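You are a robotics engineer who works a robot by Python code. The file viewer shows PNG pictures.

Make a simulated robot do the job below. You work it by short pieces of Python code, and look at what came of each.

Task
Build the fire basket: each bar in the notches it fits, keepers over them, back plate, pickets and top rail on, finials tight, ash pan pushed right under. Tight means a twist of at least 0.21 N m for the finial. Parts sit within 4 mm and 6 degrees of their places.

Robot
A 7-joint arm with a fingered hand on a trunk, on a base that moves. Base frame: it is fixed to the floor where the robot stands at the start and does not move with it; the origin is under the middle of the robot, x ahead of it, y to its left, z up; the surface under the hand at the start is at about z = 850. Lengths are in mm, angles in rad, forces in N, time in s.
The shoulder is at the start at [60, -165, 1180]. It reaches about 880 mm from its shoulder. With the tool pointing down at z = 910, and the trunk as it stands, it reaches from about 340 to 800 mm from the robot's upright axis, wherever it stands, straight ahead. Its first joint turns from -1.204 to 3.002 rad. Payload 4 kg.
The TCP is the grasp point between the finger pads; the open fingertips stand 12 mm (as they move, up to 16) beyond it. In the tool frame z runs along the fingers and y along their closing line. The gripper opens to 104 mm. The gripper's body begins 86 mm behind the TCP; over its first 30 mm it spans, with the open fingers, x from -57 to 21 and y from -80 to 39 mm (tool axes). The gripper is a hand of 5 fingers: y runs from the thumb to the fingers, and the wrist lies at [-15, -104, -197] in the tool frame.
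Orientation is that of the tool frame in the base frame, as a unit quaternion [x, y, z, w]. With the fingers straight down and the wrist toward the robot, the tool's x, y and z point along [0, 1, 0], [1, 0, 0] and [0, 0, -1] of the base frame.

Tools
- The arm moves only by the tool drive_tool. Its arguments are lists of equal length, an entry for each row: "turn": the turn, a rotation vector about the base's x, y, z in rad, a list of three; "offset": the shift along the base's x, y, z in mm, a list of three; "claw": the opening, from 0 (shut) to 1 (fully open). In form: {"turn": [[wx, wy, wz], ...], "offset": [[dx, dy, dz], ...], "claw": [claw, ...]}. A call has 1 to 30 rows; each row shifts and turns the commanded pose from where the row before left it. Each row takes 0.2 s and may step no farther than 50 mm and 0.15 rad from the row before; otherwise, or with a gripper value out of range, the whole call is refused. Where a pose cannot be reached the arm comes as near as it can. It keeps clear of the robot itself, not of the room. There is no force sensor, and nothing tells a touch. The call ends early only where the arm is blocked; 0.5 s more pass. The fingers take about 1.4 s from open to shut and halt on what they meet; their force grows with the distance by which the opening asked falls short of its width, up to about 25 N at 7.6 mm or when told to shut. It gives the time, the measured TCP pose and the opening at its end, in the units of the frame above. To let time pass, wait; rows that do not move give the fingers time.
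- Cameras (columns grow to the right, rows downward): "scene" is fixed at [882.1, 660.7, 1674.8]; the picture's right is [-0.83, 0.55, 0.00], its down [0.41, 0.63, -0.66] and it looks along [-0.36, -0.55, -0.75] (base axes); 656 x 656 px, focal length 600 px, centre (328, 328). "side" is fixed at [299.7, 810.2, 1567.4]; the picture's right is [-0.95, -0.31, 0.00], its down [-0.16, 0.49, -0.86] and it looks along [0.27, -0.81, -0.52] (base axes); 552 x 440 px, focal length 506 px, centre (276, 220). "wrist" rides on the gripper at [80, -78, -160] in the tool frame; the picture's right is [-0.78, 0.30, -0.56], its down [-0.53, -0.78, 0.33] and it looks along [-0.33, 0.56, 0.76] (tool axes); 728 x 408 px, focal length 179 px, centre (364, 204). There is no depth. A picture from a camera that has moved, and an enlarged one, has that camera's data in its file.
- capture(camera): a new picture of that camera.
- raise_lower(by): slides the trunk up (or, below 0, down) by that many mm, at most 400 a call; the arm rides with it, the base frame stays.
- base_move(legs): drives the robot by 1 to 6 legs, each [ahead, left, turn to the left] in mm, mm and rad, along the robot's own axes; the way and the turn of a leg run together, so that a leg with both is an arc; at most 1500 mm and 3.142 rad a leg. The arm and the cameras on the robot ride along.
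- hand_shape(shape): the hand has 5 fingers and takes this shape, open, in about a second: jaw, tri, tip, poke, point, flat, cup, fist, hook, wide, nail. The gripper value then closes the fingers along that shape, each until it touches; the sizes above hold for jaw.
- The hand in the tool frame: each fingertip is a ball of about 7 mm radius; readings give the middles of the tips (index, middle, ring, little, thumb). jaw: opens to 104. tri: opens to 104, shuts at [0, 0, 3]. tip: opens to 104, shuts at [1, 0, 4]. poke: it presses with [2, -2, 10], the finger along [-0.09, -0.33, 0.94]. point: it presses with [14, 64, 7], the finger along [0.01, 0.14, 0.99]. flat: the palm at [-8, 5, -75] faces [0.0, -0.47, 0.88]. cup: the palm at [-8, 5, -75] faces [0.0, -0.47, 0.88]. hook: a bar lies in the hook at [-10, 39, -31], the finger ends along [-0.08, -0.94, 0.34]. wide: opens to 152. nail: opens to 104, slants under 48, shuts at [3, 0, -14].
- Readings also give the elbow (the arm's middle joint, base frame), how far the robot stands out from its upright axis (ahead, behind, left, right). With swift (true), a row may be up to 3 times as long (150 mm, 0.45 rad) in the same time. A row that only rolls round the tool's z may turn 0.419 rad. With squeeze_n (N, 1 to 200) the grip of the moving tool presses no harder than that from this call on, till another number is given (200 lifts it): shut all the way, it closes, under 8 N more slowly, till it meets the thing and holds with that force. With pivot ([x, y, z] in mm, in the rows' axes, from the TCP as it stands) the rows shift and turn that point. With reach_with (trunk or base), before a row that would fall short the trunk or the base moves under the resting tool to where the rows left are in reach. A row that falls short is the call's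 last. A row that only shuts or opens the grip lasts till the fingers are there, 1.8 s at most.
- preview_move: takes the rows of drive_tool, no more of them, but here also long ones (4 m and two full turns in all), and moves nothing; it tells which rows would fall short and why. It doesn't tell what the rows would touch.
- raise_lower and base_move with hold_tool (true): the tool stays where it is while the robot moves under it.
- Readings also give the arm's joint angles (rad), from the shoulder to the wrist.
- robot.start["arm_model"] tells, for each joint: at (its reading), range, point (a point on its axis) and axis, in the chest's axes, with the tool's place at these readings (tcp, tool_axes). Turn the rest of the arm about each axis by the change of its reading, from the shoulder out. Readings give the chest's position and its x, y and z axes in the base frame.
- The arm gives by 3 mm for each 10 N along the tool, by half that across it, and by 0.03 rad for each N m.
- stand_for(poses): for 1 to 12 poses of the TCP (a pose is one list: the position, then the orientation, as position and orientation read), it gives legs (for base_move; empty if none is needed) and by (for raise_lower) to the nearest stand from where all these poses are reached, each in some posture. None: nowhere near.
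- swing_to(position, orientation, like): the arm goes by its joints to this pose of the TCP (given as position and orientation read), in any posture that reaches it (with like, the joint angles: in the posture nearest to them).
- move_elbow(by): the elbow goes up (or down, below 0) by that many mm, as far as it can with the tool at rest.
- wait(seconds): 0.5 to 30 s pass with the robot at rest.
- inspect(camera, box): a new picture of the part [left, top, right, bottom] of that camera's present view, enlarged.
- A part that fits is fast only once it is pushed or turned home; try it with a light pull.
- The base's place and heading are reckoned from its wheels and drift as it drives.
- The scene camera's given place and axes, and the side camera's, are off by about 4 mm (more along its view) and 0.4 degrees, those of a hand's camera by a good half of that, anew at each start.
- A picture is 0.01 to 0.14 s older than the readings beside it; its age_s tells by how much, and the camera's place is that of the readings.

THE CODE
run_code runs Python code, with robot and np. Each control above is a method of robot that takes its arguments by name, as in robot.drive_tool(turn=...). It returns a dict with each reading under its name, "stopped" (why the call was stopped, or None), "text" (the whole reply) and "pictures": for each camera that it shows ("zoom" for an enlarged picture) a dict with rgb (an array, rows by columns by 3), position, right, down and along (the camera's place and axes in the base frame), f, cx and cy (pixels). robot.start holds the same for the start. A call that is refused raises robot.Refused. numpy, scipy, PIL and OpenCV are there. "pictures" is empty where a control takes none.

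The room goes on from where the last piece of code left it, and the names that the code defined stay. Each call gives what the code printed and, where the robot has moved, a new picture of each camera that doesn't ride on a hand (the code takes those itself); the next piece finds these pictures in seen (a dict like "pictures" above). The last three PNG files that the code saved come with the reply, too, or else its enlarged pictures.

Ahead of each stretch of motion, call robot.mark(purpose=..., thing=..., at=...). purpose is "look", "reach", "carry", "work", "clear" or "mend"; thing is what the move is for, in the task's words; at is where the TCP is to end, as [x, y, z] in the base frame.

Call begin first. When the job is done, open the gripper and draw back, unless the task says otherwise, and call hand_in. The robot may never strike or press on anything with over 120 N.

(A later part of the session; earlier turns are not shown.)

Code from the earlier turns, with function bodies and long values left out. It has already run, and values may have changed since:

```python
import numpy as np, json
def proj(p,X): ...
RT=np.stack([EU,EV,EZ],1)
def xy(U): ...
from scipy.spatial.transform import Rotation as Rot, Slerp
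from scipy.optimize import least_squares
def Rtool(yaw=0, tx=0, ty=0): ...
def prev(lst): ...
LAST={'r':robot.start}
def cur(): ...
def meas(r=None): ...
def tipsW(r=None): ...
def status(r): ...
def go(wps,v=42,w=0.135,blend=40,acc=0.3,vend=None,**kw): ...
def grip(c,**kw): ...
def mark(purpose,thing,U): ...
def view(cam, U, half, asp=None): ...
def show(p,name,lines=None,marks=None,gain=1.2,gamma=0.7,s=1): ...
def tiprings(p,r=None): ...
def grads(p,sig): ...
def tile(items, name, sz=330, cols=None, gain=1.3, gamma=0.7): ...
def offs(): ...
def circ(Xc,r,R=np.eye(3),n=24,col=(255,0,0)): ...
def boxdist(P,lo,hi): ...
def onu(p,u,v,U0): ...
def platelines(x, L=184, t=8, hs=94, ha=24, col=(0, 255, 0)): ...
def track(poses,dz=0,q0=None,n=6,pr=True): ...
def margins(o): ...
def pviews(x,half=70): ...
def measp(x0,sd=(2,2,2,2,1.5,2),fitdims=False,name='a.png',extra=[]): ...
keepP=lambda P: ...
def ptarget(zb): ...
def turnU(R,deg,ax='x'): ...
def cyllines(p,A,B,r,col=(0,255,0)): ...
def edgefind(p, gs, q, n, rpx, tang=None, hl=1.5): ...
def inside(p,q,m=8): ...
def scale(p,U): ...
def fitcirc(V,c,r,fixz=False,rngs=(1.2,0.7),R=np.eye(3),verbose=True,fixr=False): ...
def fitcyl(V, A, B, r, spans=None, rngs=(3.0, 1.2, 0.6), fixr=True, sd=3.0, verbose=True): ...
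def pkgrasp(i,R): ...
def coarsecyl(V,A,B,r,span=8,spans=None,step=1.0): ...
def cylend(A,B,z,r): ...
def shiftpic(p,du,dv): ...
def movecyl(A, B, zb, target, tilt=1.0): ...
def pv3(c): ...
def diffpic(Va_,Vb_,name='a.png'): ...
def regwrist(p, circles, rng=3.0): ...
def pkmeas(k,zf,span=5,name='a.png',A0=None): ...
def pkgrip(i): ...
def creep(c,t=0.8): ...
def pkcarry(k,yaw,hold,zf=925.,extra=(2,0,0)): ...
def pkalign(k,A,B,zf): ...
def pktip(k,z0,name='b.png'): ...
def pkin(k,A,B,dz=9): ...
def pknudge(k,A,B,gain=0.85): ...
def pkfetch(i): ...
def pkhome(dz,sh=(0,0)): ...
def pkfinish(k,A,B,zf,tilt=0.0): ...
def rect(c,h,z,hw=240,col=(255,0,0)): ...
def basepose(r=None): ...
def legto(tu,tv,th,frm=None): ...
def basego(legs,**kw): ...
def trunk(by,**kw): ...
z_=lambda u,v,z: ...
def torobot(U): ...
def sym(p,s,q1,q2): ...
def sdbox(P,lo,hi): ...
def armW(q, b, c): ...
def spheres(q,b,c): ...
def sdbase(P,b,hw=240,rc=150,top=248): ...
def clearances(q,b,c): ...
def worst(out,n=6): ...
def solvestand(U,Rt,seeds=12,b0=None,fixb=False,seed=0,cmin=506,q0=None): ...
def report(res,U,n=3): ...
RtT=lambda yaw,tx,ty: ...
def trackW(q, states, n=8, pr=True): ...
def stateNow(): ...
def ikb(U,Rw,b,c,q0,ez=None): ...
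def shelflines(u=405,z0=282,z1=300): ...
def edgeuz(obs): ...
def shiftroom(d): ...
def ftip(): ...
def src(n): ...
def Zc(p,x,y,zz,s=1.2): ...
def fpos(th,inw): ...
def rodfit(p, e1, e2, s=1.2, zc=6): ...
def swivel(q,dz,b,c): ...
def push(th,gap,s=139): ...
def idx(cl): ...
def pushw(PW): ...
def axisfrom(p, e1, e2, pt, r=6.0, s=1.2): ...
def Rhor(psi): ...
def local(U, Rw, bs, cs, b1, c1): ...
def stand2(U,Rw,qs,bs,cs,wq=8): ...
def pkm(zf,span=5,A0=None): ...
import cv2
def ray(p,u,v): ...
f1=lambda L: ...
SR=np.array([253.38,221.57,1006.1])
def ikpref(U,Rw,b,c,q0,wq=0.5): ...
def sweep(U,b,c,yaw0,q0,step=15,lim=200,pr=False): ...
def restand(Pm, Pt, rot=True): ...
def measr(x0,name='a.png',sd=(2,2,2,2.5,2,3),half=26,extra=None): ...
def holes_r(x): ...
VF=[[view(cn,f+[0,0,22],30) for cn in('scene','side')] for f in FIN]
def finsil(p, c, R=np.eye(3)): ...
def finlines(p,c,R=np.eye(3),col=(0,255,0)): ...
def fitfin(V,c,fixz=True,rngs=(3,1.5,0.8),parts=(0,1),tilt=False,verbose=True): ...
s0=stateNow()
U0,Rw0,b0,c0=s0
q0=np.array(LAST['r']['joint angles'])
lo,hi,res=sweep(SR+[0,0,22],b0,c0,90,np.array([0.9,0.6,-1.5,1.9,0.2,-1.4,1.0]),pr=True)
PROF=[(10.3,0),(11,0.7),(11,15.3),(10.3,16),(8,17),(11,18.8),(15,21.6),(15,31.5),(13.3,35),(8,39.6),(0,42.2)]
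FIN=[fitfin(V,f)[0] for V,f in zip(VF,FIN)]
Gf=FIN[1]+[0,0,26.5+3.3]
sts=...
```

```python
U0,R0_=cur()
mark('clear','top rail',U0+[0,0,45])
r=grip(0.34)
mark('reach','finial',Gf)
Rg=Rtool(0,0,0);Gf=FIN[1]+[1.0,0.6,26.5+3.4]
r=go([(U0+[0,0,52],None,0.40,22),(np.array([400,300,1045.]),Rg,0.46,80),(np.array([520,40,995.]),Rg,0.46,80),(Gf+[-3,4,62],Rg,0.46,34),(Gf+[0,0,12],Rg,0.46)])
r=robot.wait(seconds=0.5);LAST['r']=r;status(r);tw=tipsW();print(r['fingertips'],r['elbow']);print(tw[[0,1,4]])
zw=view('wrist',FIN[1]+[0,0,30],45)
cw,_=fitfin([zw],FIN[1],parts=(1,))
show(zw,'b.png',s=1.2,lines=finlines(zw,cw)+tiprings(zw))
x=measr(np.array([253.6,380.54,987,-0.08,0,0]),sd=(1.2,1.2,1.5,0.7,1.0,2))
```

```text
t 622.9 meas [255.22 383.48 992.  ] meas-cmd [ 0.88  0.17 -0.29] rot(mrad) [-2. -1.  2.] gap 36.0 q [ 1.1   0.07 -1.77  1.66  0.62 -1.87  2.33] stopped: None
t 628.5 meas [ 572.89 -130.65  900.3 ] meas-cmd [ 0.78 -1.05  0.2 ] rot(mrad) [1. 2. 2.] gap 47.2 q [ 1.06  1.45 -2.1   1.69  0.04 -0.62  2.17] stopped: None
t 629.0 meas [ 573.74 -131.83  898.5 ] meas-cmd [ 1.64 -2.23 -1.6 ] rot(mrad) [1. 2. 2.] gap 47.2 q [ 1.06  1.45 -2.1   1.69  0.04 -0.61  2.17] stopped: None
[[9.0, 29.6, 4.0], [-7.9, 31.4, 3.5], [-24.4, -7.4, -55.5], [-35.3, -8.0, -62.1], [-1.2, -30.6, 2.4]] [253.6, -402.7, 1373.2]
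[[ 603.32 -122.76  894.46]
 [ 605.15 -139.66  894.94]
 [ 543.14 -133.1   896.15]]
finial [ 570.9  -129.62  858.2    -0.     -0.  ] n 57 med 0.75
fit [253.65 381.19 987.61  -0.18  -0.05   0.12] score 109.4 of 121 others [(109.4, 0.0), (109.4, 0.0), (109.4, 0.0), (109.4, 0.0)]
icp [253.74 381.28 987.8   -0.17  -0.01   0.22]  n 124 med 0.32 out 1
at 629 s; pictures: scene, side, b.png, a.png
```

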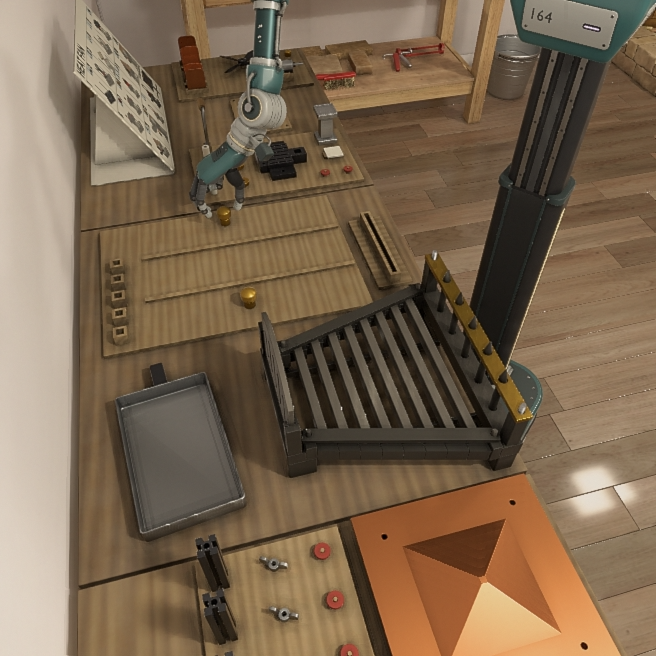

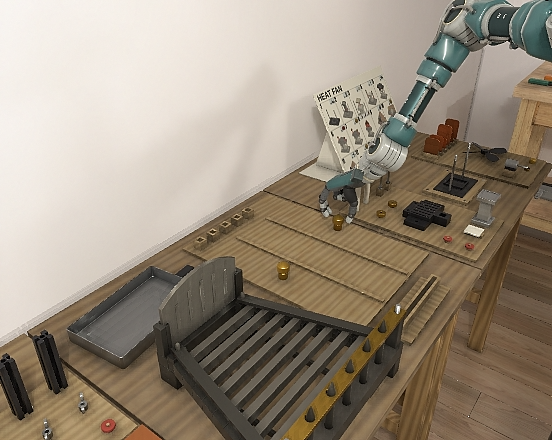

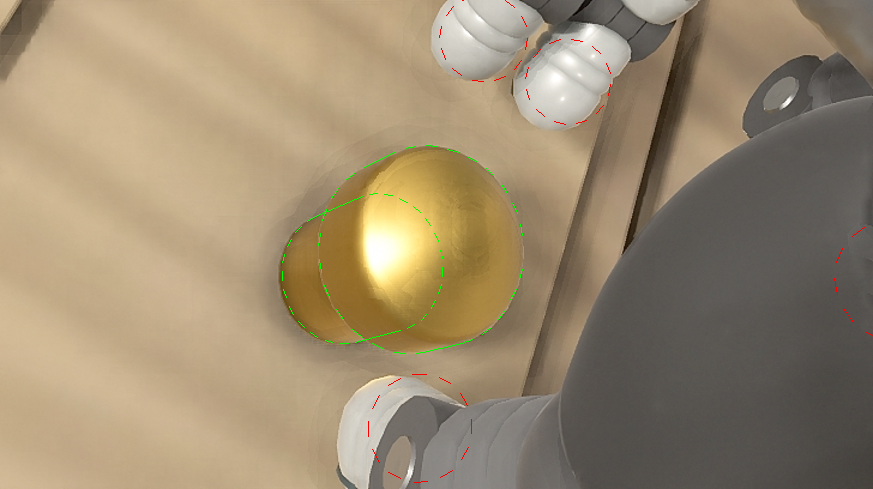

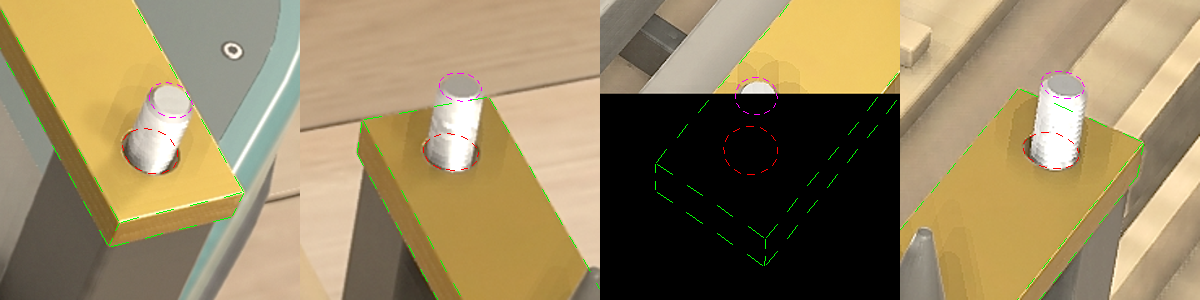

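```python
U0,_=cur()
r=go([(U0+[-1.9,1.9,-10.4],None,0.40)],v=7,acc=0.6,vend=0.8)
print(tipsW()[[0,1,4]])
r=grip(0.22)
r=robot.wait(seconds=0.5);LAST['r']=r;status(r);print(r['fingertips']);print(tipsW()[[0,1,4]])
U0,_=cur()
mark('carry','finial',SR+[0,0,30])
r=go([(U0+[0,0,20],None,None)],v=14)
r=robot.wait(seconds=0.5);LAST['r']=r;status(r);print(r['fingertips'])
c=FIN[1]+[0,0,20]
V=[view('scene',c+[0,0,22],35),view('side',c+[0,0,22],35),view('wrist',c+[0,0,25],45)]
cf,Rf=fitfin(V[:2],c,fixz=False,tilt=True)
U,R=meas();Rt=RT.T@R;print('in hand',Rt.T@(cf+Rf@[0,0,26.5]-U),Rt.T@Rf[:,2])
tile([(p,c+[0,0,22],36,finlines(p,cf,Rf)) for p in V],'b.png',sz=400,cols=3)
```

```text
t 630.2 meas [ 570.93 -129.66  889.4 ] meas-cmd [ 0.73 -1.95 -0.3 ] rot(mrad) [1. 2. 2.] gap 39.1 q [ 1.03  1.42 -2.1   1.67  0.01 -0.62  2.21] stopped: None
[[ 598.6  -119.79  884.47]
 [ 598.05 -137.69  885.25]
 [ 541.93 -129.42  886.05]]
t 631.7 meas [ 571.03 -129.62  889.3 ] meas-cmd [ 0.82 -1.92 -0.4 ] rot(mrad) [1. 2. 2.] gap 24.8 q [ 1.03  1.42 -2.1   1.67  0.01 -0.62  2.22] stopped: None
t 632.2 meas [ 571.18 -129.46  889.7 ] meas-cmd [ 0.98 -1.76  0.  ] rot(mrad) [ 2. -1.  2.] gap 23.9 q [ 1.03  1.42 -2.1   1.67  0.01 -0.62  2.21] stopped: None
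[[9.3, 17.5, 4.2], [-9.2, 18.9, 4.3], [-24.4, -5.7, -63.3], [-36.0, -7.7, -69.2], [-0.3, -20.3, 3.2]]
[[ 588.67 -120.12  885.54]
 [ 590.11 -138.61  885.41]
 [ 550.89 -129.8   886.48]]
t 633.7 meas [ 570.59 -128.72  911.7 ] meas-cmd [ 0.39 -1.01  2.  ] rot(mrad) [1. 2. 2.] gap 25.1 q [ 1.07  1.48 -2.08  1.73  0.08 -0.63  2.12] stopped: None
t 634.2 meas [ 570.41 -128.79  911.5 ] meas-cmd [ 0.2  -1.08  1.8 ] rot(mrad) [1. 2. 2.] gap 22.4 q [ 1.07  1.48 -2.08  1.73  0.07 -0.63  2.12] stopped: None
[[9.3, 17.5, 4.2], [-9.2, 18.9, 4.3], [-25.7, -3.9, -65.4], [-36.5, -4.4, -70.4], [0.2, -21.8, 3.0]]
finial [ 569.85 -130.79  877.7    -0.33    1.23] n 187 med 0.86
in hand [-1.86  0.02  7.3 ] [ 0.01  0.02 -1.  ]
at 634 s; pictures: scene, side, b.png
```

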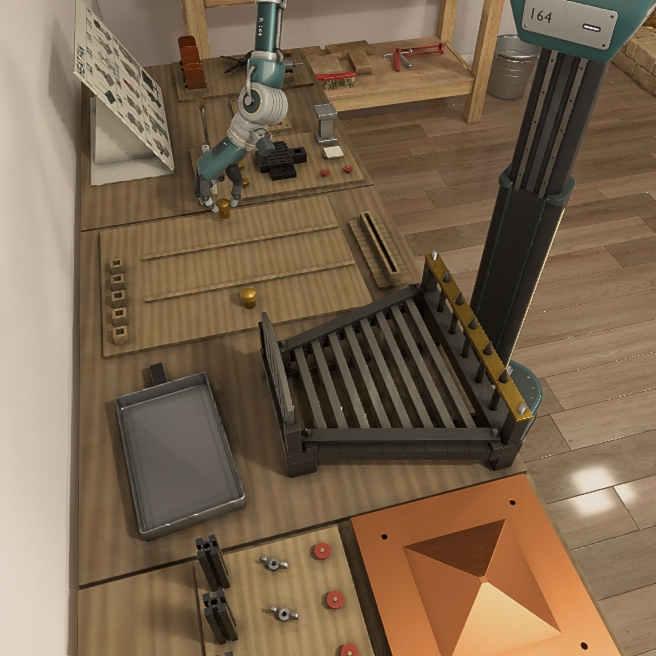

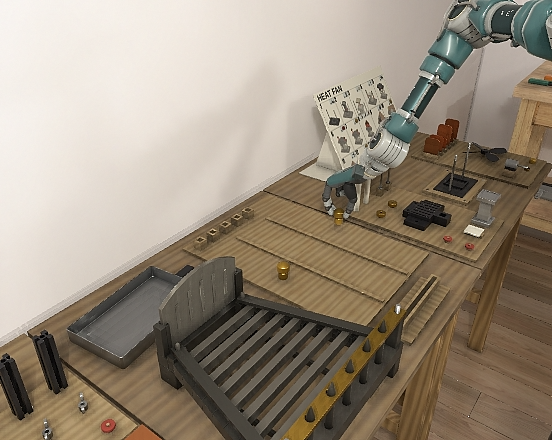

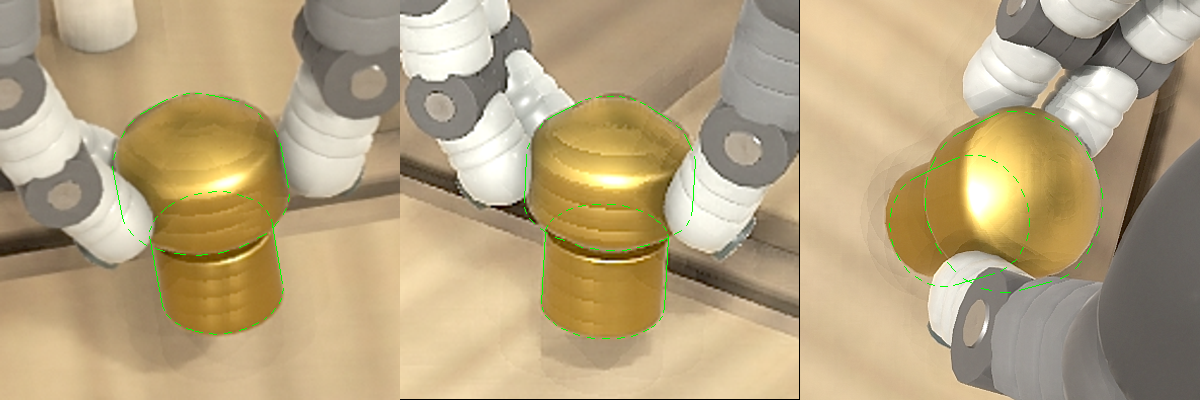

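```python
HF=np.array([-0.3,-0.8,5.0+26.5])   # the finial's base in the tool frame
def overstud(S,zb,yaw,hf=None):
    Rt=RtT(yaw,0,0);return np.r_[S[:2],zb]-Rt@(HF if hf is None else hf),Rtool(yaw,0,0)
U0,_=cur()
W_=[(U0+[-8,8,45],Rtool(0,0,0)),(np.array([430,90,1030.]),Rtool(30,0,0)),(np.array([320,190,1062.]),Rtool(95,0,0)),overstud(SR,1026,165),overstud(SR,1012,235)]
prev(W_+[overstud(SR,1000,y) for y in(280,235,190,145,100,70,45,20,0,-20)])
s0=stateNow();U0,Rw0,b0,c0=s0;q0=np.array(LAST['r']['joint angles'])
out=trackW(q0,[s0]+[(u,RT.T@R,b0,c0) for u,R in W_],n=6)
```

```text
every row is in reach
fingertips at the last pose, as now bent (base frame): [[328.0, 107.0, 1028.0], [318.0, 92.0, 1028.0], [290.0, 94.0, 1097.0], [281.0, 86.0, 1102.0], [293.0, 124.0, 1029.0]]
[ 562. -120.  955.] q [ 1.14  1.58 -2.04  1.85  0.21 -0.68  1.93] err 0.0 jm 0.48 |q6| 0.63 elbow [ 349. -310. 1397.] {'base-legR': 53, 'hand-slab': 55, 'wrist-slab': 147, 'cam-slab': 150}
[ 430.   90. 1030.] q [ 1.24  1.36 -1.96  2.33  0.25 -1.05  1.64] err 0.0 jm 0.19 |q6| 0.74 elbow [ 398. -255. 1375.] {'base-legR': 53, 'hand-frame': 102, 'hand-slab': 105, 'cam-frame': 152}
[ 320.  190. 1062.] q [ 1.56  1.13 -2.16  2.32  0.77 -0.55  0.56] err 0.0 jm 0.15 |q6| 0.55 elbow [ 439. -185. 1399.] {'base-legR': 53, 'hand-frame': 65, 'cam-frame': 159, 'hand-slab': 173}
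[ 253.  221. 1058.] q [ 1.55  0.75 -2.07  2.03  2.01 -0.79 -1.27] err 0.0 jm 0.19 |q6| 0.35 elbow [ 466.  -56. 1398.] {'base-legR': 53, 'hand-frame': 65, 'wrist-frame': 157, 'fore-frame': 171}
[ 253.  221. 1044.] q [ 1.52  0.38 -2.04  1.8   2.01 -1.41 -2.14] err 0.0 jm 0.52 |q6| 0.92 elbow [ 443.   68. 1387.] {'hand-frame': 51, 'base-legR': 53, 'wrist-frame': 143, 'cam-frame': 146}
at 634 s; pictures: scene, side
```

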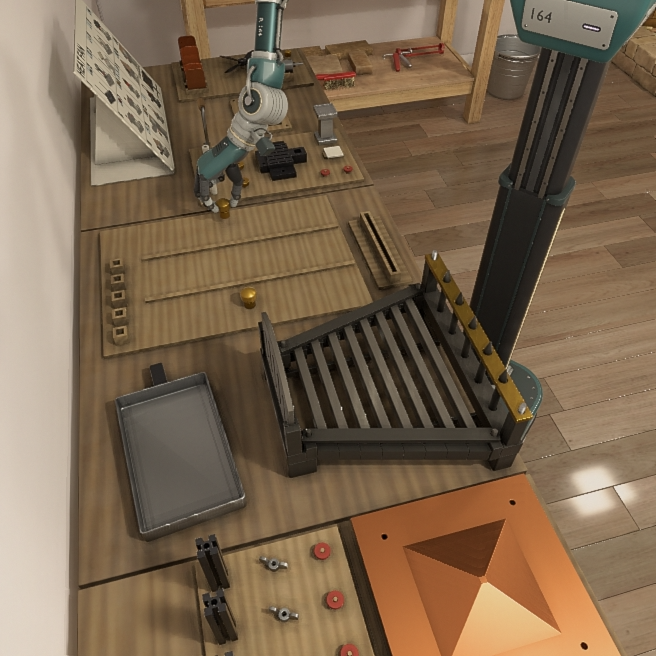

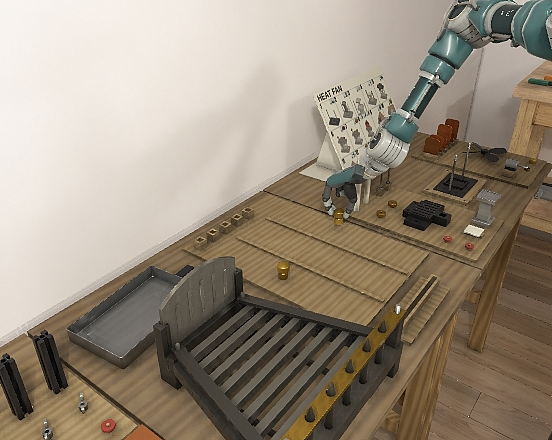

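```python
r=robot.move_elbow(by=-70);LAST['r']=r;status(r)
W_=[(U0+[-10,10,45],Rtool(3,0,0),None,35),(np.array([430,90,1030.]),Rtool(62,0,0),None,70),(np.array([320,190,1062.]),Rtool(125,0,0),None,60),overstud(SR,1027,185)+(None,30),overstud(SR,1012,235)+(None,)]
s0=stateNow();q0=np.array(LAST['r']['joint angles'])
out=trackW(q0,[s0]+[(w[0],RT.T@w[1],b0,c0) for w in W_],n=6)
```

```text
t 637.3 meas [ 570.2  -129.39  911.6 ] meas-cmd [-0.01 -1.69  1.9 ] rot(mrad) [3. 0. 2.] gap 22.6 q [-0.59  1.25 -0.12  1.73  0.26 -0.69  1.53] stopped: None
[ 560. -118.  955.] q [-0.89  1.35  0.15  1.85  0.3  -0.7   1.56] err 0.0 jm 0.26 |q6| 0.68 elbow [ 305. -337. 1352.] {'base-legR': 53, 'hand-slab': 55, 'wrist-slab': 147, 'cam-slab': 150}
[ 430.   90. 1030.] q [-1.1   1.81  0.32  2.22  0.3  -0.47  1.25] err 0.0 jm 0.06 |q6| 0.47 elbow [ 400. -254. 1434.] {'base-legR': 53, 'hand-frame': 92, 'hand-slab': 105, 'cam-frame': 189}
[ 320.  190. 1062.] q [-1.07  2.47  0.31  2.15  0.22  0.12  1.04] err 0.0 jm 0.09 |q6| 0.03 elbow [ 446.  -56. 1526.] {'base-legR': 53, 'hand-frame': 63, 'hand-slab': 173, 'wrist-frame': 179}
[ 253.  221. 1058.] q [-1.12  2.54  0.6   2.11 -0.63  0.69  1.22] err 62.5 jm 0.03 |q6| 0.22 elbow [ 447.  -28. 1521.] {'base-legR': 53, 'hand-frame': 68, 'wrist-frame': 169, 'fore-frame': 183}
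[ 253.  221. 1044.] q [-1.12  2.54  0.7   2.16 -0.96  1.05  0.78] err 120.6 jm 0.03 |q6| 0.76 elbow [ 446.  -27. 1523.] {'base-legR': 53, 'hand-frame': 110, 'wrist-frame': 203, 'fore-frame': 217}
at 637 s; pictures: scene, side
```

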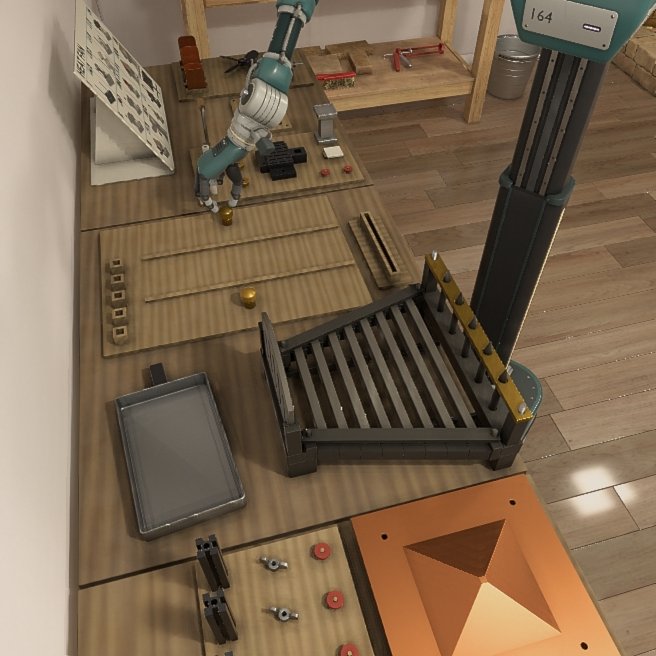

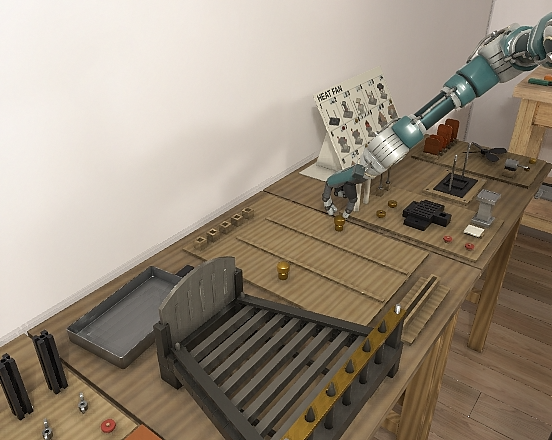

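```python
c=FIN[1]+[0,0,10]
V=[view('scene',c+[0,0,22],45),view('side',c+[0,0,22],45),view('wrist',c+[0,0,25],55)]
tile([(p,c+[0,0,22],48,finlines(p,FIN[1])) for p in V],'b.png',sz=400,cols=3)
print(LAST['r']['fingertips'],LAST['r']['text'])
```

```text
[[9.1, 18.3, 4.4], [-9.2, 18.9, 4.3], [-24.4, -7.1, -55.7], [-35.3, -9.2, -61.1], [-0.4, -18.6, 3.3]] clock: 637.3
position: [486.7, -325.3, 911.6]
orientation: [0.818, 0.575, 0.001, -0.001]
finger_gap: 22.6
shape: tri
fingertips: [[9.1, 18.3, 4.4], [-9.2, 18.9, 4.3], [-24.4, -7.1, -55.7], [-35.3, -9.2, -61.1], [-0.4, -18.6, 3.3]]
joint angles: [-0.593, 1.253, -0.117, 1.728, 0.255, -0.691, 1.531]
elbow: [161.1, -422.6, 1308.2]
trunk travel left (down, up): [-904.0, 6.0]
robot x, y, heading: [-15.1, 32.9, 0.341]
stands out: [402.0, 240.0, 240.0, 568.0]
chest position: [-15.2, 27.2, 1409.8]
chest axes: [[0.9424, 0.3344, -0.0003], [-0.3343, 0.9424, 0.0041], [0.0016, -0.0038, 1.0]]
at 637 s; pictures: b.png
```

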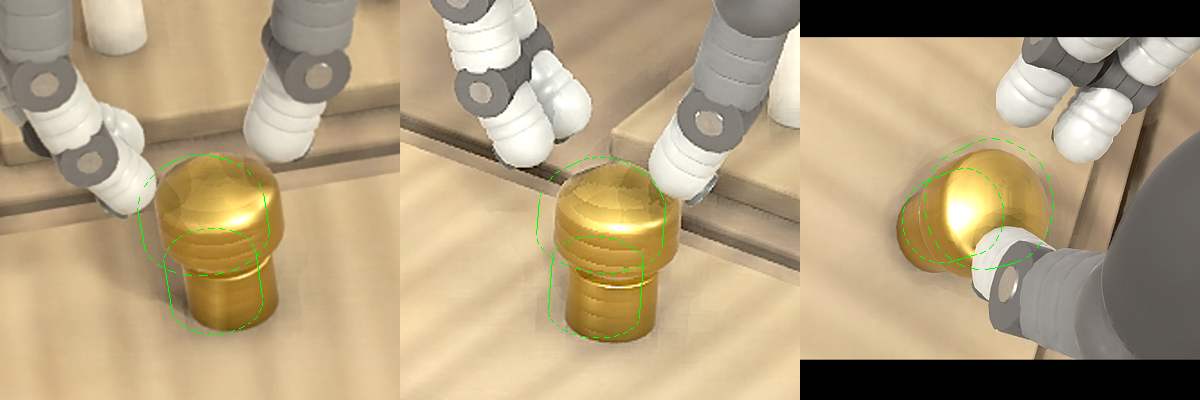

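```python
FIN[1]=fitfin(V[:2],FIN[1]+[-4,-1,0],rngs=(4,2,0.8))[0]
cw,_=fitfin([V[2]],FIN[1],parts=(1,),rngs=(3,1.5,0.8))
s0=stateNow();U0,Rw0,b0,c0=s0;q0=np.array(LAST['r']['joint angles'])
W_=[(U0+[-10,10,35],Rtool(3,0,0),None,35),(np.array([430,90,1030.]),Rtool(62,0,0),None,70),(np.array([320,190,1062.]),Rtool(125,0,0),None,60),overstud(SR,1027,185)+(None,30),overstud(SR,1012,235)+(None,)]
for dz in(-60,-100,-140):
    q1=swivel(q0,dz,b0,c0);print(dz,q1.round(2),armW(q1,b0,c0)[2][3].round(0))
    out=trackW(q1,[s0]+[(w[0],RT.T@w[1],b0,c0) for w in W_],n=6)
```

```text
finial [ 567.06 -130.37  858.2    -0.      0.  ] n 190 med 1.19
finial [ 568.21 -130.06  858.2    -0.     -0.  ] n 47 med 0.86
-60 [-0.59  1.    0.11  1.73  0.33 -0.77  1.15] [ 243. -330. 1249.]
[ 560. -118.  945.] q [-0.7   1.06  0.21  1.83  0.38 -0.79  1.14] err 0.0 jm 0.45 |q6| 0.77 elbow [ 246. -341. 1273.] {'base-legR': 53, 'hand-slab': 54, 'wrist-slab': 146, 'cam-slab': 149}
[ 430.   90. 1030.] q [-0.28  1.31 -0.26  2.23  0.73 -0.73  0.49] err 0.0 jm 0.29 |q6| 0.65 elbow [ 328. -310. 1315.] {'base-legR': 53, 'hand-frame': 92, 'hand-slab': 97, 'wrist-slab': 189}
[ 320.  190. 1062.] q [ 0.37  0.95 -0.66  2.15  1.38 -1.2  -0.68] err 0.0 jm 0.28 |q6| 0.73 elbow [ 367. -205. 1223.] {'base-legR': 53, 'hand-frame': 63, 'hand-slab': 173, 'wrist-frame': 179}
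[ 253.  221. 1058.] q [ 0.69  0.59 -0.96  1.94  1.56 -1.72 -1.38] err 0.0 jm 0.29 |q6| 1.29 elbow [ 387.  -67. 1192.] {'base-legR': 53, 'hand-frame': 66, 'wrist-frame': 158, 'fore-frame': 159}
[ 253.  221. 1044.] q [ 0.93  0.44 -1.31  1.8   1.58 -1.98 -2.  ] err 0.0 jm 0.03 |q6| 1.79 elbow [ 404.   12. 1225.] {'hand-frame': 51, 'base-legR': 53, 'wrist-frame': 143, 'cam-frame': 146}
-100 [-0.55  0.84  0.23  1.73  0.35 -0.83  0.92] [ 212. -315. 1209.]
[ 560. -118.  945.] q [-0.62  0.89  0.29  1.83  0.41 -0.87  0.9 ] err 0.0 jm 0.53 |q6| 0.83 elbow [ 213. -328. 1228.] {'base-legR': 53, 'hand-slab': 54, 'wrist-slab': 146, 'cam-slab': 149}
[ 430.   90. 1030.] q [-0.34  1.22 -0.15  2.23  0.76 -0.79  0.39] err 0.0 jm 0.29 |q6| 0.74 elbow [ 312. -312. 1291.] {'base-legR': 53, 'hand-frame': 92, 'hand-slab': 97, 'wrist-slab': 189}
[ 320.  190. 1062.] q [ 0.34  0.92 -0.62  2.15  1.36 -1.24 -0.69] err 0.0 jm 0.28 |q6| 0.78 elbow [ 361. -203. 1214.] {'base-legR': 53, 'hand-frame': 63, 'hand-slab': 173, 'wrist-frame': 179}
[ 253.  221. 1058.] q [ 0.66  0.58 -0.93  1.94  1.55 -1.75 -1.38] err 0.0 jm 0.26 |q6| 1.32 elbow [ 382.  -67. 1187.] {'base-legR': 53, 'hand-frame': 66, 'wrist-frame': 158, 'fore-frame': 158}
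[ 253.  221. 1044.] q [ 0.93  0.44 -1.31  1.8   1.58 -1.98 -2.  ] err 0.0 jm 0.03 |q6| 1.81 elbow [ 404.   12. 1225.] {'hand-frame': 51, 'base-legR': 53, 'wrist-frame': 143, 'fore-frame': 145}
-140 [-0.48  0.67  0.34  1.73  0.35 -0.89  0.69] [ 184. -287. 1169.]
[ 560. -118.  945.] q [-0.54  0.71  0.38  1.83  0.41 -0.94  0.67] err 0.0 jm 0.62 |q6| 0.89 elbow [ 184. -301. 1183.] {'base-legR': 53, 'hand-slab': 54, 'wrist-slab': 146, 'cam-slab': 149}
[ 430.   90. 1030.] q [-0.37  1.05 -0.02  2.23  0.8  -0.92  0.22] err 0.0 jm 0.29 |q6| 0.88 elbow [ 280. -308. 1245.] {'base-legR': 53, 'hand-frame': 92, 'hand-slab': 97, 'wrist-slab': 189}
[ 320.  190. 1062.] q [ 0.28  0.87 -0.54  2.15  1.34 -1.3  -0.71] err 0.0 jm 0.28 |q6| 0.90 elbow [ 349. -199. 1198.] {'base-legR': 53, 'hand-frame': 63, 'hand-slab': 173, 'wrist-frame': 179}
[ 253.  221. 1058.] q [ 0.62  0.55 -0.88  1.94  1.52 -1.79 -1.38] err 0.0 jm 0.22 |q6| 1.38 elbow [ 373.  -65. 1177.] {'base-legR': 53, 'hand-frame': 66, 'fore-frame': 155, 'wrist-frame': 158}
[ 253.  221. 1044.] q [ 0.93  0.44 -1.31  1.8   1.58 -1.98 -2.  ] err 0.0 jm 0.03 |q6| 1.85 elbow [ 404.   12. 1225.] {'hand-frame': 51, 'base-legR': 53, 'wrist-frame': 143, 'fore-frame': 143}
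at 637 s; pictures: none, as the robot has not moved
```

```python
Gf=np.array([568.0+0.9,-130.1-0.2,858.2+24.0+3.9])
mark('mend','finial',Gf)
r=robot.move_elbow(by=-70);LAST['r']=r;status(r)
U0,_=cur();Um=meas()[0];dl=Gf-Um;print(dl)
r=go([(U0+[dl[0]*0.7,dl[1],-2],None,0.42,2),(U0+[dl[0],dl[1],-8],None,0.42,3),(U0+dl+[0,0,0.6],None,0.40)],v=7,acc=0.5,vend=0.8)
print(tipsW()[[0,1,4]])
r=grip(0.13)
r=robot.wait(seconds=0.6);LAST['r']=r;status(r);print(r['fingertips']);print(tipsW()[[0,1,4]])
c=FIN[1]
V=[view('scene',c+[0,0,22],35),view('side',c+[0,0,22],35),view('wrist',c+[0,0,25],45)]
tile([(p,c+[0,0,22],36,finlines(p,c)+tiprings(p)) for p in V],'b.png',sz=400,cols=3)
```

```text
t 638.3 meas [ 569.85 -129.31  911.5 ] meas-cmd [-0.36 -1.6   1.8 ] rot(mrad) [3. 0. 2.] gap 22.6 q [-0.58  0.94  0.16  1.73  0.34 -0.79  1.06] stopped: None
[ -0.95  -0.99 -25.4 ]
t 639.7 meas [ 568.75 -129.49  883.6 ] meas-cmd [-0.51 -0.8  -1.3 ] rot(mrad) [3. 0. 2.] gap 40.3 q [-0.53  0.9   0.1   1.66  0.3  -0.74  1.05] stopped: None
[[ 596.72 -120.42  879.31]
 [ 595.86 -137.52  879.66]
 [ 540.25 -129.55  880.51]]
t 641.0 meas [ 568.02 -130.71  885.4 ] meas-cmd [-1.24 -2.02  0.5 ] rot(mrad) [3. 0. 2.] gap 20.7 q [-0.53  0.9   0.1   1.66  0.3  -0.74  1.05] stopped: None
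t 641.6 meas [ 568.09 -130.9   885.6 ] meas-cmd [-1.17 -2.21  0.7 ] rot(mrad) [3. 0. 2.] gap 19.2 q [-0.53  0.9   0.1   1.66  0.3  -0.74  1.05] stopped: None
[[10.0, 16.1, 4.1], [-8.4, 17.4, 4.3], [-25.0, -5.0, -64.0], [-35.9, -7.6, -69.7], [-0.2, -19.3, 3.2]]
[[ 584.16 -120.85  881.52]
 [ 585.5  -139.25  881.27]
 [ 548.79 -131.14  882.41]]
at 642 s; pictures: scene, side, b.png
```

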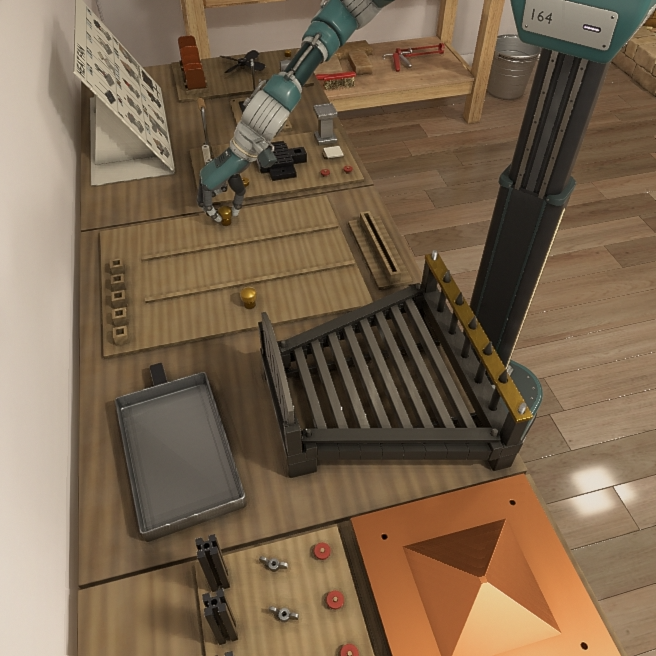

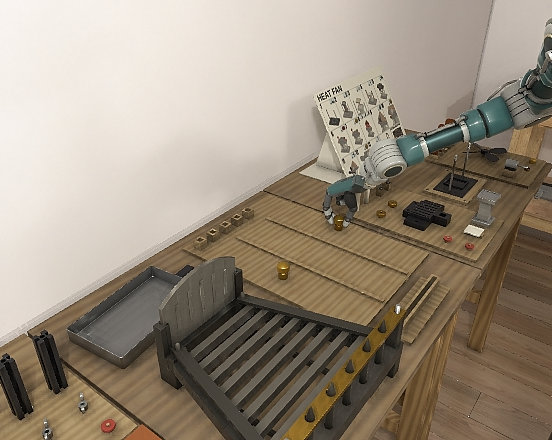

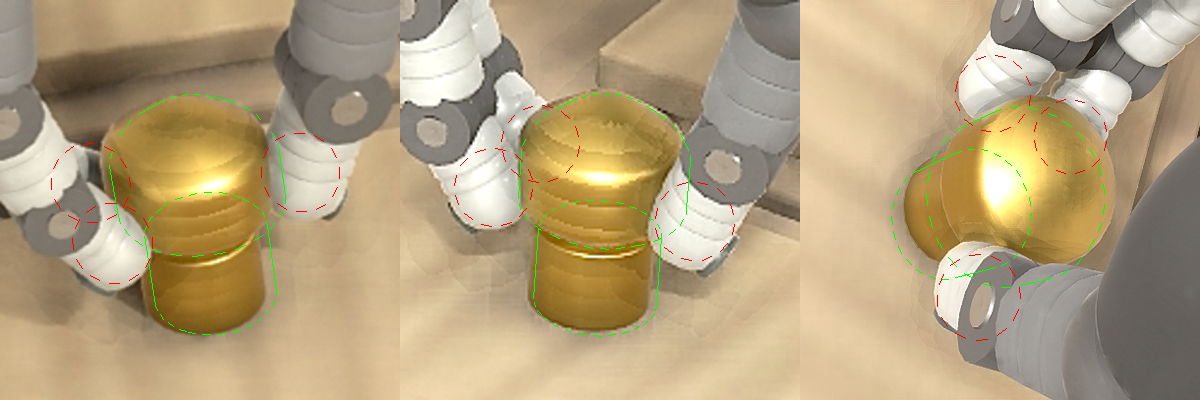

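```python
U0,_=cur()
mark('carry','finial',SR+[0,0,30])
r=go([(U0+[-2,3,14],None,None)],v=10)
def finheld(c,name='b.png',wrist=True,S=None):
    V=[view('scene',c+[0,0,22],35),view('side',c+[0,0,22],35)]
    cf,Rf=fitfin(V,c,fixz=False,tilt=True,rngs=(4,2,0.8))
    U,R=meas();Rt=RT.T@R;print('base in hand',Rt.T@(cf-U),'axis',(Rt.T@Rf[:,2]).round(3))
    if wrist: V.append(view('wrist',c+[0,0,25],45))
    tile([(p,c+[0,0,18],38,finlines(p,cf,Rf)+(circ(S,3.4,col=(255,0,255)) if S is not None else [])) for p in V],name,sz=400,cols=3);return cf,Rf,V
ims=[]
for i in range(2):
    r=robot.wait(seconds=0.8);LAST['r']=r;status(r);print(r['fingertips'])
    U,R=meas();cf,Rf,V=finheld(U+RT.T@R@np.array([0,-0.8,26.5]),name='ab'[i]+'.png')
```

```text
t 643.2 meas [ 568.28 -127.32  899.2 ] meas-cmd [ 1.02 -1.63  0.3 ] rot(mrad) [ 3. -2.  2.] gap 19.8 q [-0.56  0.92  0.13  1.71  0.31 -0.78  1.06] stopped: None
t 644.0 meas [ 568.13 -127.48  899.1 ] meas-cmd [ 0.87 -1.79  0.2 ] rot(mrad) [3. 0. 2.] gap 19.8 q [-0.56  0.92  0.13  1.71  0.31 -0.78  1.06] stopped: None
[[9.2, 16.5, 3.9], [-8.4, 17.4, 4.3], [-25.3, -4.4, -65.9], [-37.0, -6.0, -70.4], [-0.2, -19.3, 3.2]]
finial [ 567.42 -129.    872.07   -0.9    -0.12] n 182 med 0.98
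base in hand [-1.58 -0.7  27.03] axis [ 0.02 -0.   -1.  ]
t 644.8 meas [ 568.22 -127.45  899.1 ] meas-cmd [ 0.96 -1.75  0.2 ] rot(mrad) [3. 0. 2.] gap 19.8 q [-0.56  0.92  0.13  1.71  0.31 -0.78  1.06] stopped: None
[[9.2, 16.5, 3.9], [-8.4, 17.4, 4.3], [-25.3, -4.4, -65.9], [-37.0, -6.0, -70.4], [-0.2, -19.3, 3.2]]
finial [ 567.43 -128.94  872.08   -0.97   -0.1 ] n 180 med 1.03
base in hand [-1.56 -0.78 27.01] axis [ 0.02 -0.   -1.  ]
at 645 s; pictures: scene, side, a.png, b.png
```

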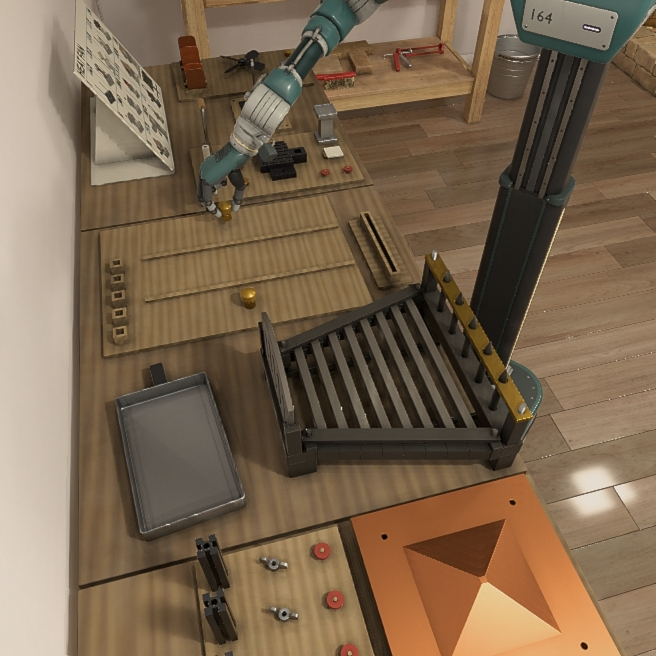

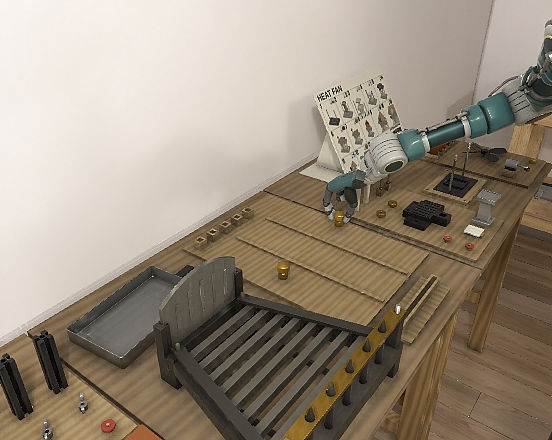

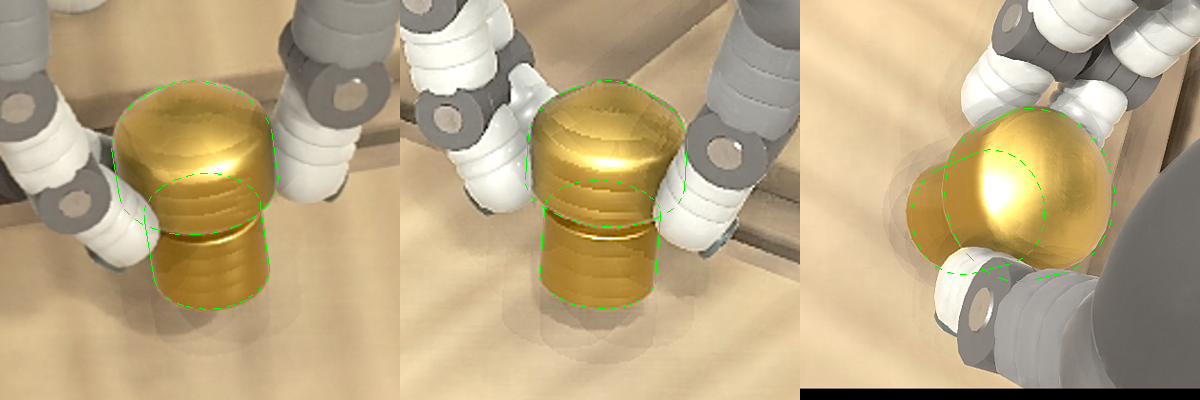

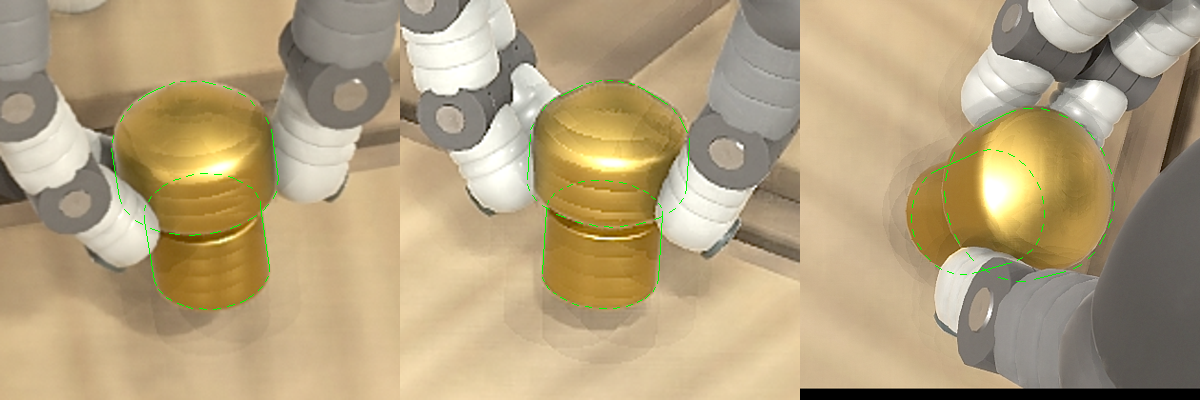

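```python
HF=np.array([-0.7,-0.8,27.0])
U0,_=cur()
W_=[(U0+[-18,22,40],Rtool(5,0,0),None,35),(np.array([440,80,985.]),Rtool(55,0,0),None,70),(np.array([325,185,1052.]),Rtool(120,0,0),None,50),overstud(SR,1024,180)+(None,30),overstud(SR,1011,228)+(None,)]
s0=stateNow();q0=np.array(LAST['r']['joint angles'])
out=trackW(q0,[s0]+[(w[0],RT.T@w[1],b0,c0) for w in W_],n=6)
r=go(W_,w=0.145)
r=robot.wait(seconds=0.6);LAST['r']=r;status(r);print(r['fingertips'],r['elbow'])
U,R=meas();cf,Rf,V=finheld(U+RT.T@R@HF,S=SR);print('base - stud',cf-SR)
```

```text
[ 549. -104.  939.] q [-0.66  0.98  0.2   1.85  0.36 -0.82  1.04] err 0.0 jm 0.50 |q6| 0.78 elbow [ 230. -335. 1250.] {'hand-slab': 44, 'base-legR': 53, 'wrist-slab': 136, 'cam-slab': 139}
[440.  80. 985.] q [-0.31  1.17 -0.27  2.14  0.57 -0.74  0.55] err 0.0 jm 0.38 |q6| 0.72 elbow [ 305. -309. 1273.] {'base-legR': 53, 'hand-frame': 84, 'hand-slab': 85, 'cam-frame': 156}
[ 325.  185. 1052.] q [ 0.34  0.99 -0.67  2.16  1.33 -1.12 -0.62] err 0.0 jm 0.33 |q6| 0.70 elbow [ 364. -217. 1229.] {'hand-frame': 45, 'base-legR': 53, 'hand-slab': 134, 'cam-frame': 166}
[ 253.  221. 1051.] q [ 0.66  0.62 -0.96  1.95  1.55 -1.66 -1.33] err 0.0 jm 0.35 |q6| 1.21 elbow [ 386.  -79. 1192.] {'base-legR': 53, 'hand-frame': 58, 'wrist-frame': 150, 'fore-frame': 156}
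[ 253.  221. 1038.] q [ 0.85  0.45 -1.23  1.8   1.55 -1.98 -1.93] err 0.0 jm 0.03 |q6| 1.72 elbow [ 395.   -0. 1208.] {'hand-frame': 45, 'base-legR': 53, 'wrist-frame': 137, 'cam-frame': 140}
t 651.2 meas [ 253.74  218.18 1040.6 ] meas-cmd [ 0.49 -2.37  0.82] rot(mrad) [1. 6. 4.] gap 19.7 q [ 1.02  0.52 -1.42  1.82  1.7  -1.76 -1.85] stopped: None
t 652.3 meas [ 255.54  218.52 1038.8 ] meas-cmd [ 2.17 -1.99  0.8 ] rot(mrad) [1. 4. 3.] gap 19.7 q [ 1.08  0.49 -1.51  1.81  1.71 -1.76 -1.94] stopped: None
t 652.9 meas [ 254.99  218.85 1039.1 ] meas-cmd [ 1.63 -1.66  1.1 ] rot(mrad) [1. 4. 1.] gap 19.7 q [ 1.08  0.49 -1.51  1.81  1.71 -1.76 -1.93] stopped: None
[[8.1, 16.7, 4.6], [-8.4, 17.4, 4.3], [-25.3, -4.4, -65.9], [-37.0, -6.0, -70.4], [1.3, -18.6, 2.8]] [400.2, -145.8, 1266.1]
finial [ 251.48  217.2  1011.87   -1.28    1.07] n 155 med 0.69
base in hand [-1.42  3.52 27.24] axis [-0.01 -0.03 -1.  ]
base - stud [-1.9  -4.37  5.77]
at 653 s; pictures: scene, side, b.png
```

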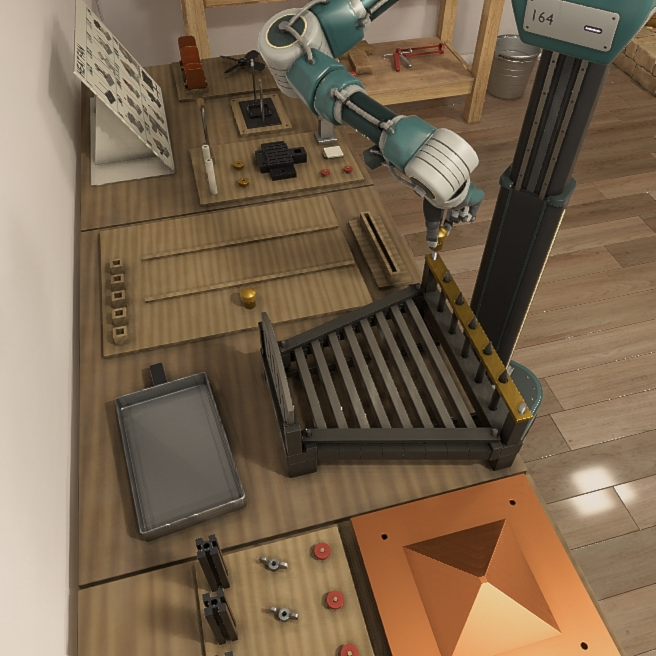

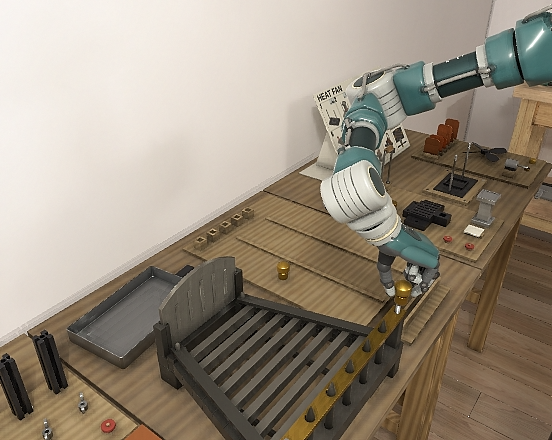

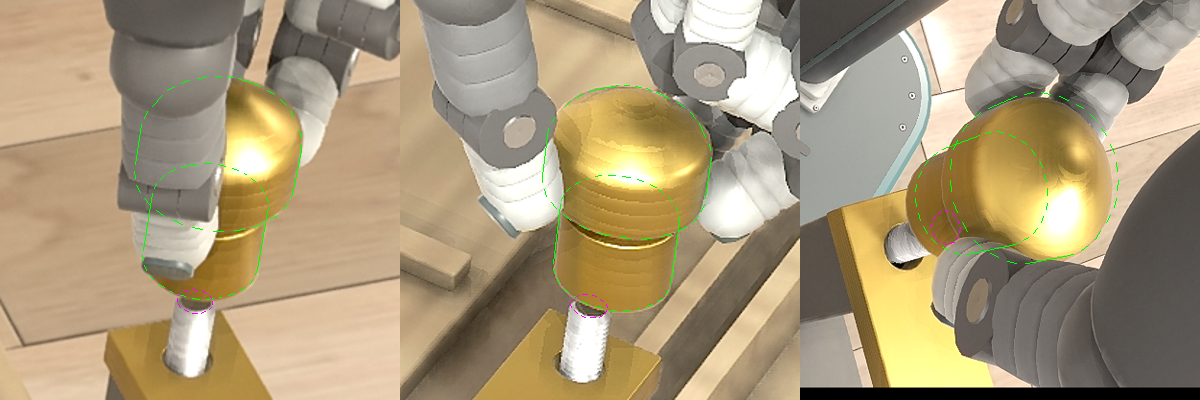

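```python
def movefin(cf,Rf,target,tilt=1.0):
    dR=Rot.from_rotvec(Rot.align_vectors([[0,0,1]],[Rf[:,2]])[0].as_rotvec()*tilt).as_matrix();U,R=cur()
    return np.array(target)+dR@(U-cf),RT@dR@RT.T@R
U,R=movefin(cf,Rf,SR+[0,0,1.6],tilt=0.8)
r=go([(U,R,None)],v=2.2,w=0.01,acc=0.6,vend=1)
r=robot.wait(seconds=0.5);LAST['r']=r;status(r);print(r['fingertips'])
cf,Rf,V=finheld(SR+[0,0,1.6],S=SR);print('base - stud',cf-SR)
```

```text
t 654.0 meas [ 254.8   222.61 1036.7 ] meas-cmd [-0.07 -1.8   2.79] rot(mrad) [-3.  8.  1.] gap 19.7 q [ 1.08  0.48 -1.51  1.8   1.7  -1.75 -1.94] stopped: None
t 654.5 meas [ 254.67  222.67 1036.7 ] meas-cmd [-0.2  -1.74  2.79] rot(mrad) [-3.  8.  1.] gap 19.2 q [ 1.08  0.48 -1.51  1.8   1.7  -1.75 -1.94] stopped: None
[[9.8, 15.9, 4.2], [-8.4, 17.4, 4.3], [-25.3, -4.4, -65.9], [-37.0, -6.0, -70.4], [-0.4, -18.6, 3.0]]
finial [ 253.01  222.05 1008.15   -0.34    0.58] n 149 med 0.63
base in hand [-0.68  2.02 28.53] axis [-0.   -0.03 -1.  ]
base - stud [-0.37  0.48  2.05]
at 655 s; pictures: scene, side, b.png
```

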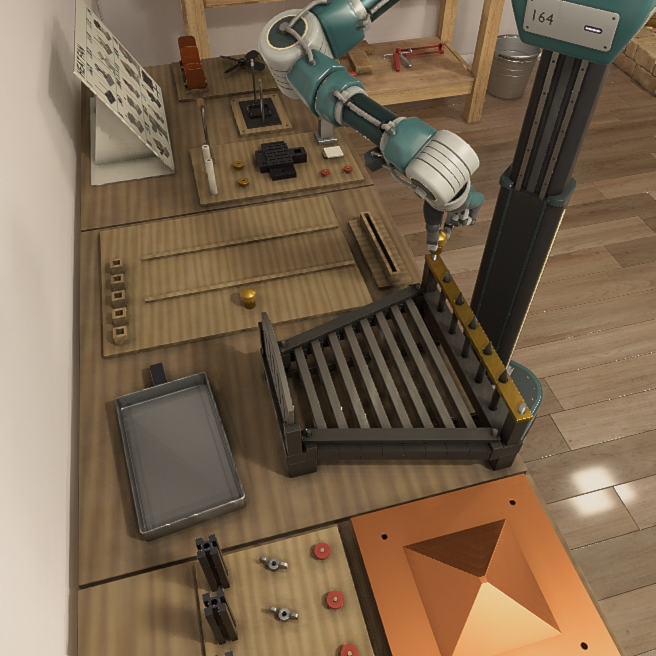

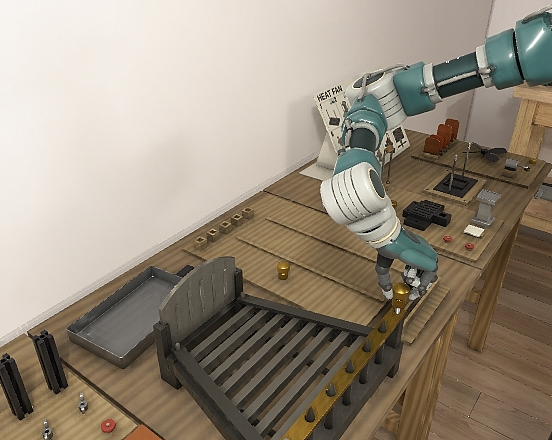

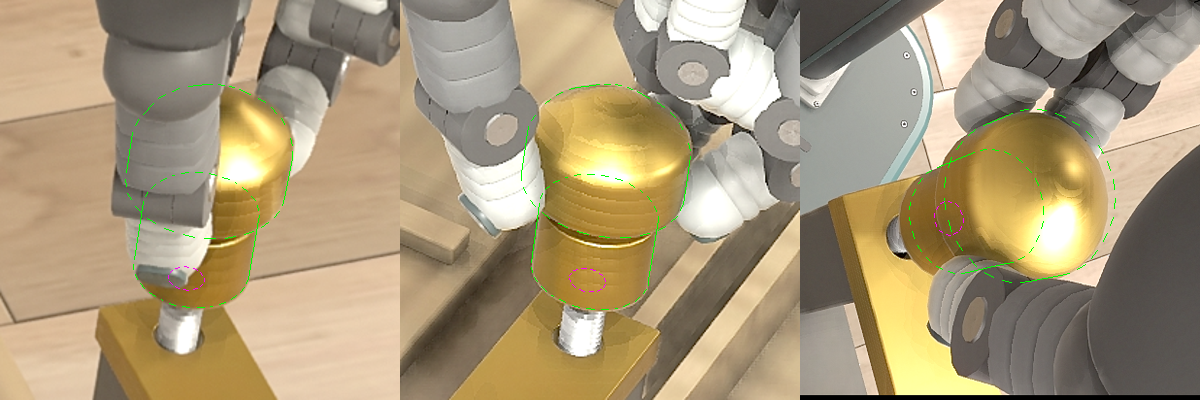

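```python
U,R=cur();d0_=offs()[0]
r=go([(U+[0.3,-0.3,-2,],None,None,0.5),(U+[0.3,-0.3,-6.5],None,None)],v=2.2,acc=0.6,vend=1)
r=robot.wait(seconds=0.5);LAST['r']=r;status(r);print('extra give',offs()[0]-d0_,r['fingertips'])
cf,Rf,V=finheld(SR+[0,0,-3],S=SR);print('base - stud',cf-SR)
```

```text
t 656.1 meas [ 254.9   222.33 1028.7 ] meas-cmd [-0.27 -1.78  1.29] rot(mrad) [-5. 10.  3.] gap 19.4 q [ 1.07  0.48 -1.52  1.79  1.68 -1.74 -1.95] stopped: None
t 656.6 meas [ 254.9   222.33 1028.7 ] meas-cmd [-0.27 -1.78  1.29] rot(mrad) [-5. 10.  1.] gap 19.4 q [ 1.07  0.48 -1.52  1.79  1.68 -1.74 -1.95] stopped: None
extra give [-0.07 -0.04 -1.5 ] [[9.8, 16.7, 4.3], [-8.8, 18.1, 4.4], [-25.3, -4.4, -65.9], [-37.0, -6.0, -70.4], [-0.4, -18.6, 3.0]]
finial [ 253.39  221.61 1000.72   -0.74    0.72] n 157 med 0.87
base in hand [-0.49  1.9  27.96] axis [-0.01 -0.03 -1.  ]
base - stud [ 0.01  0.04 -5.38]
at 657 s; pictures: scene, side, b.png
```

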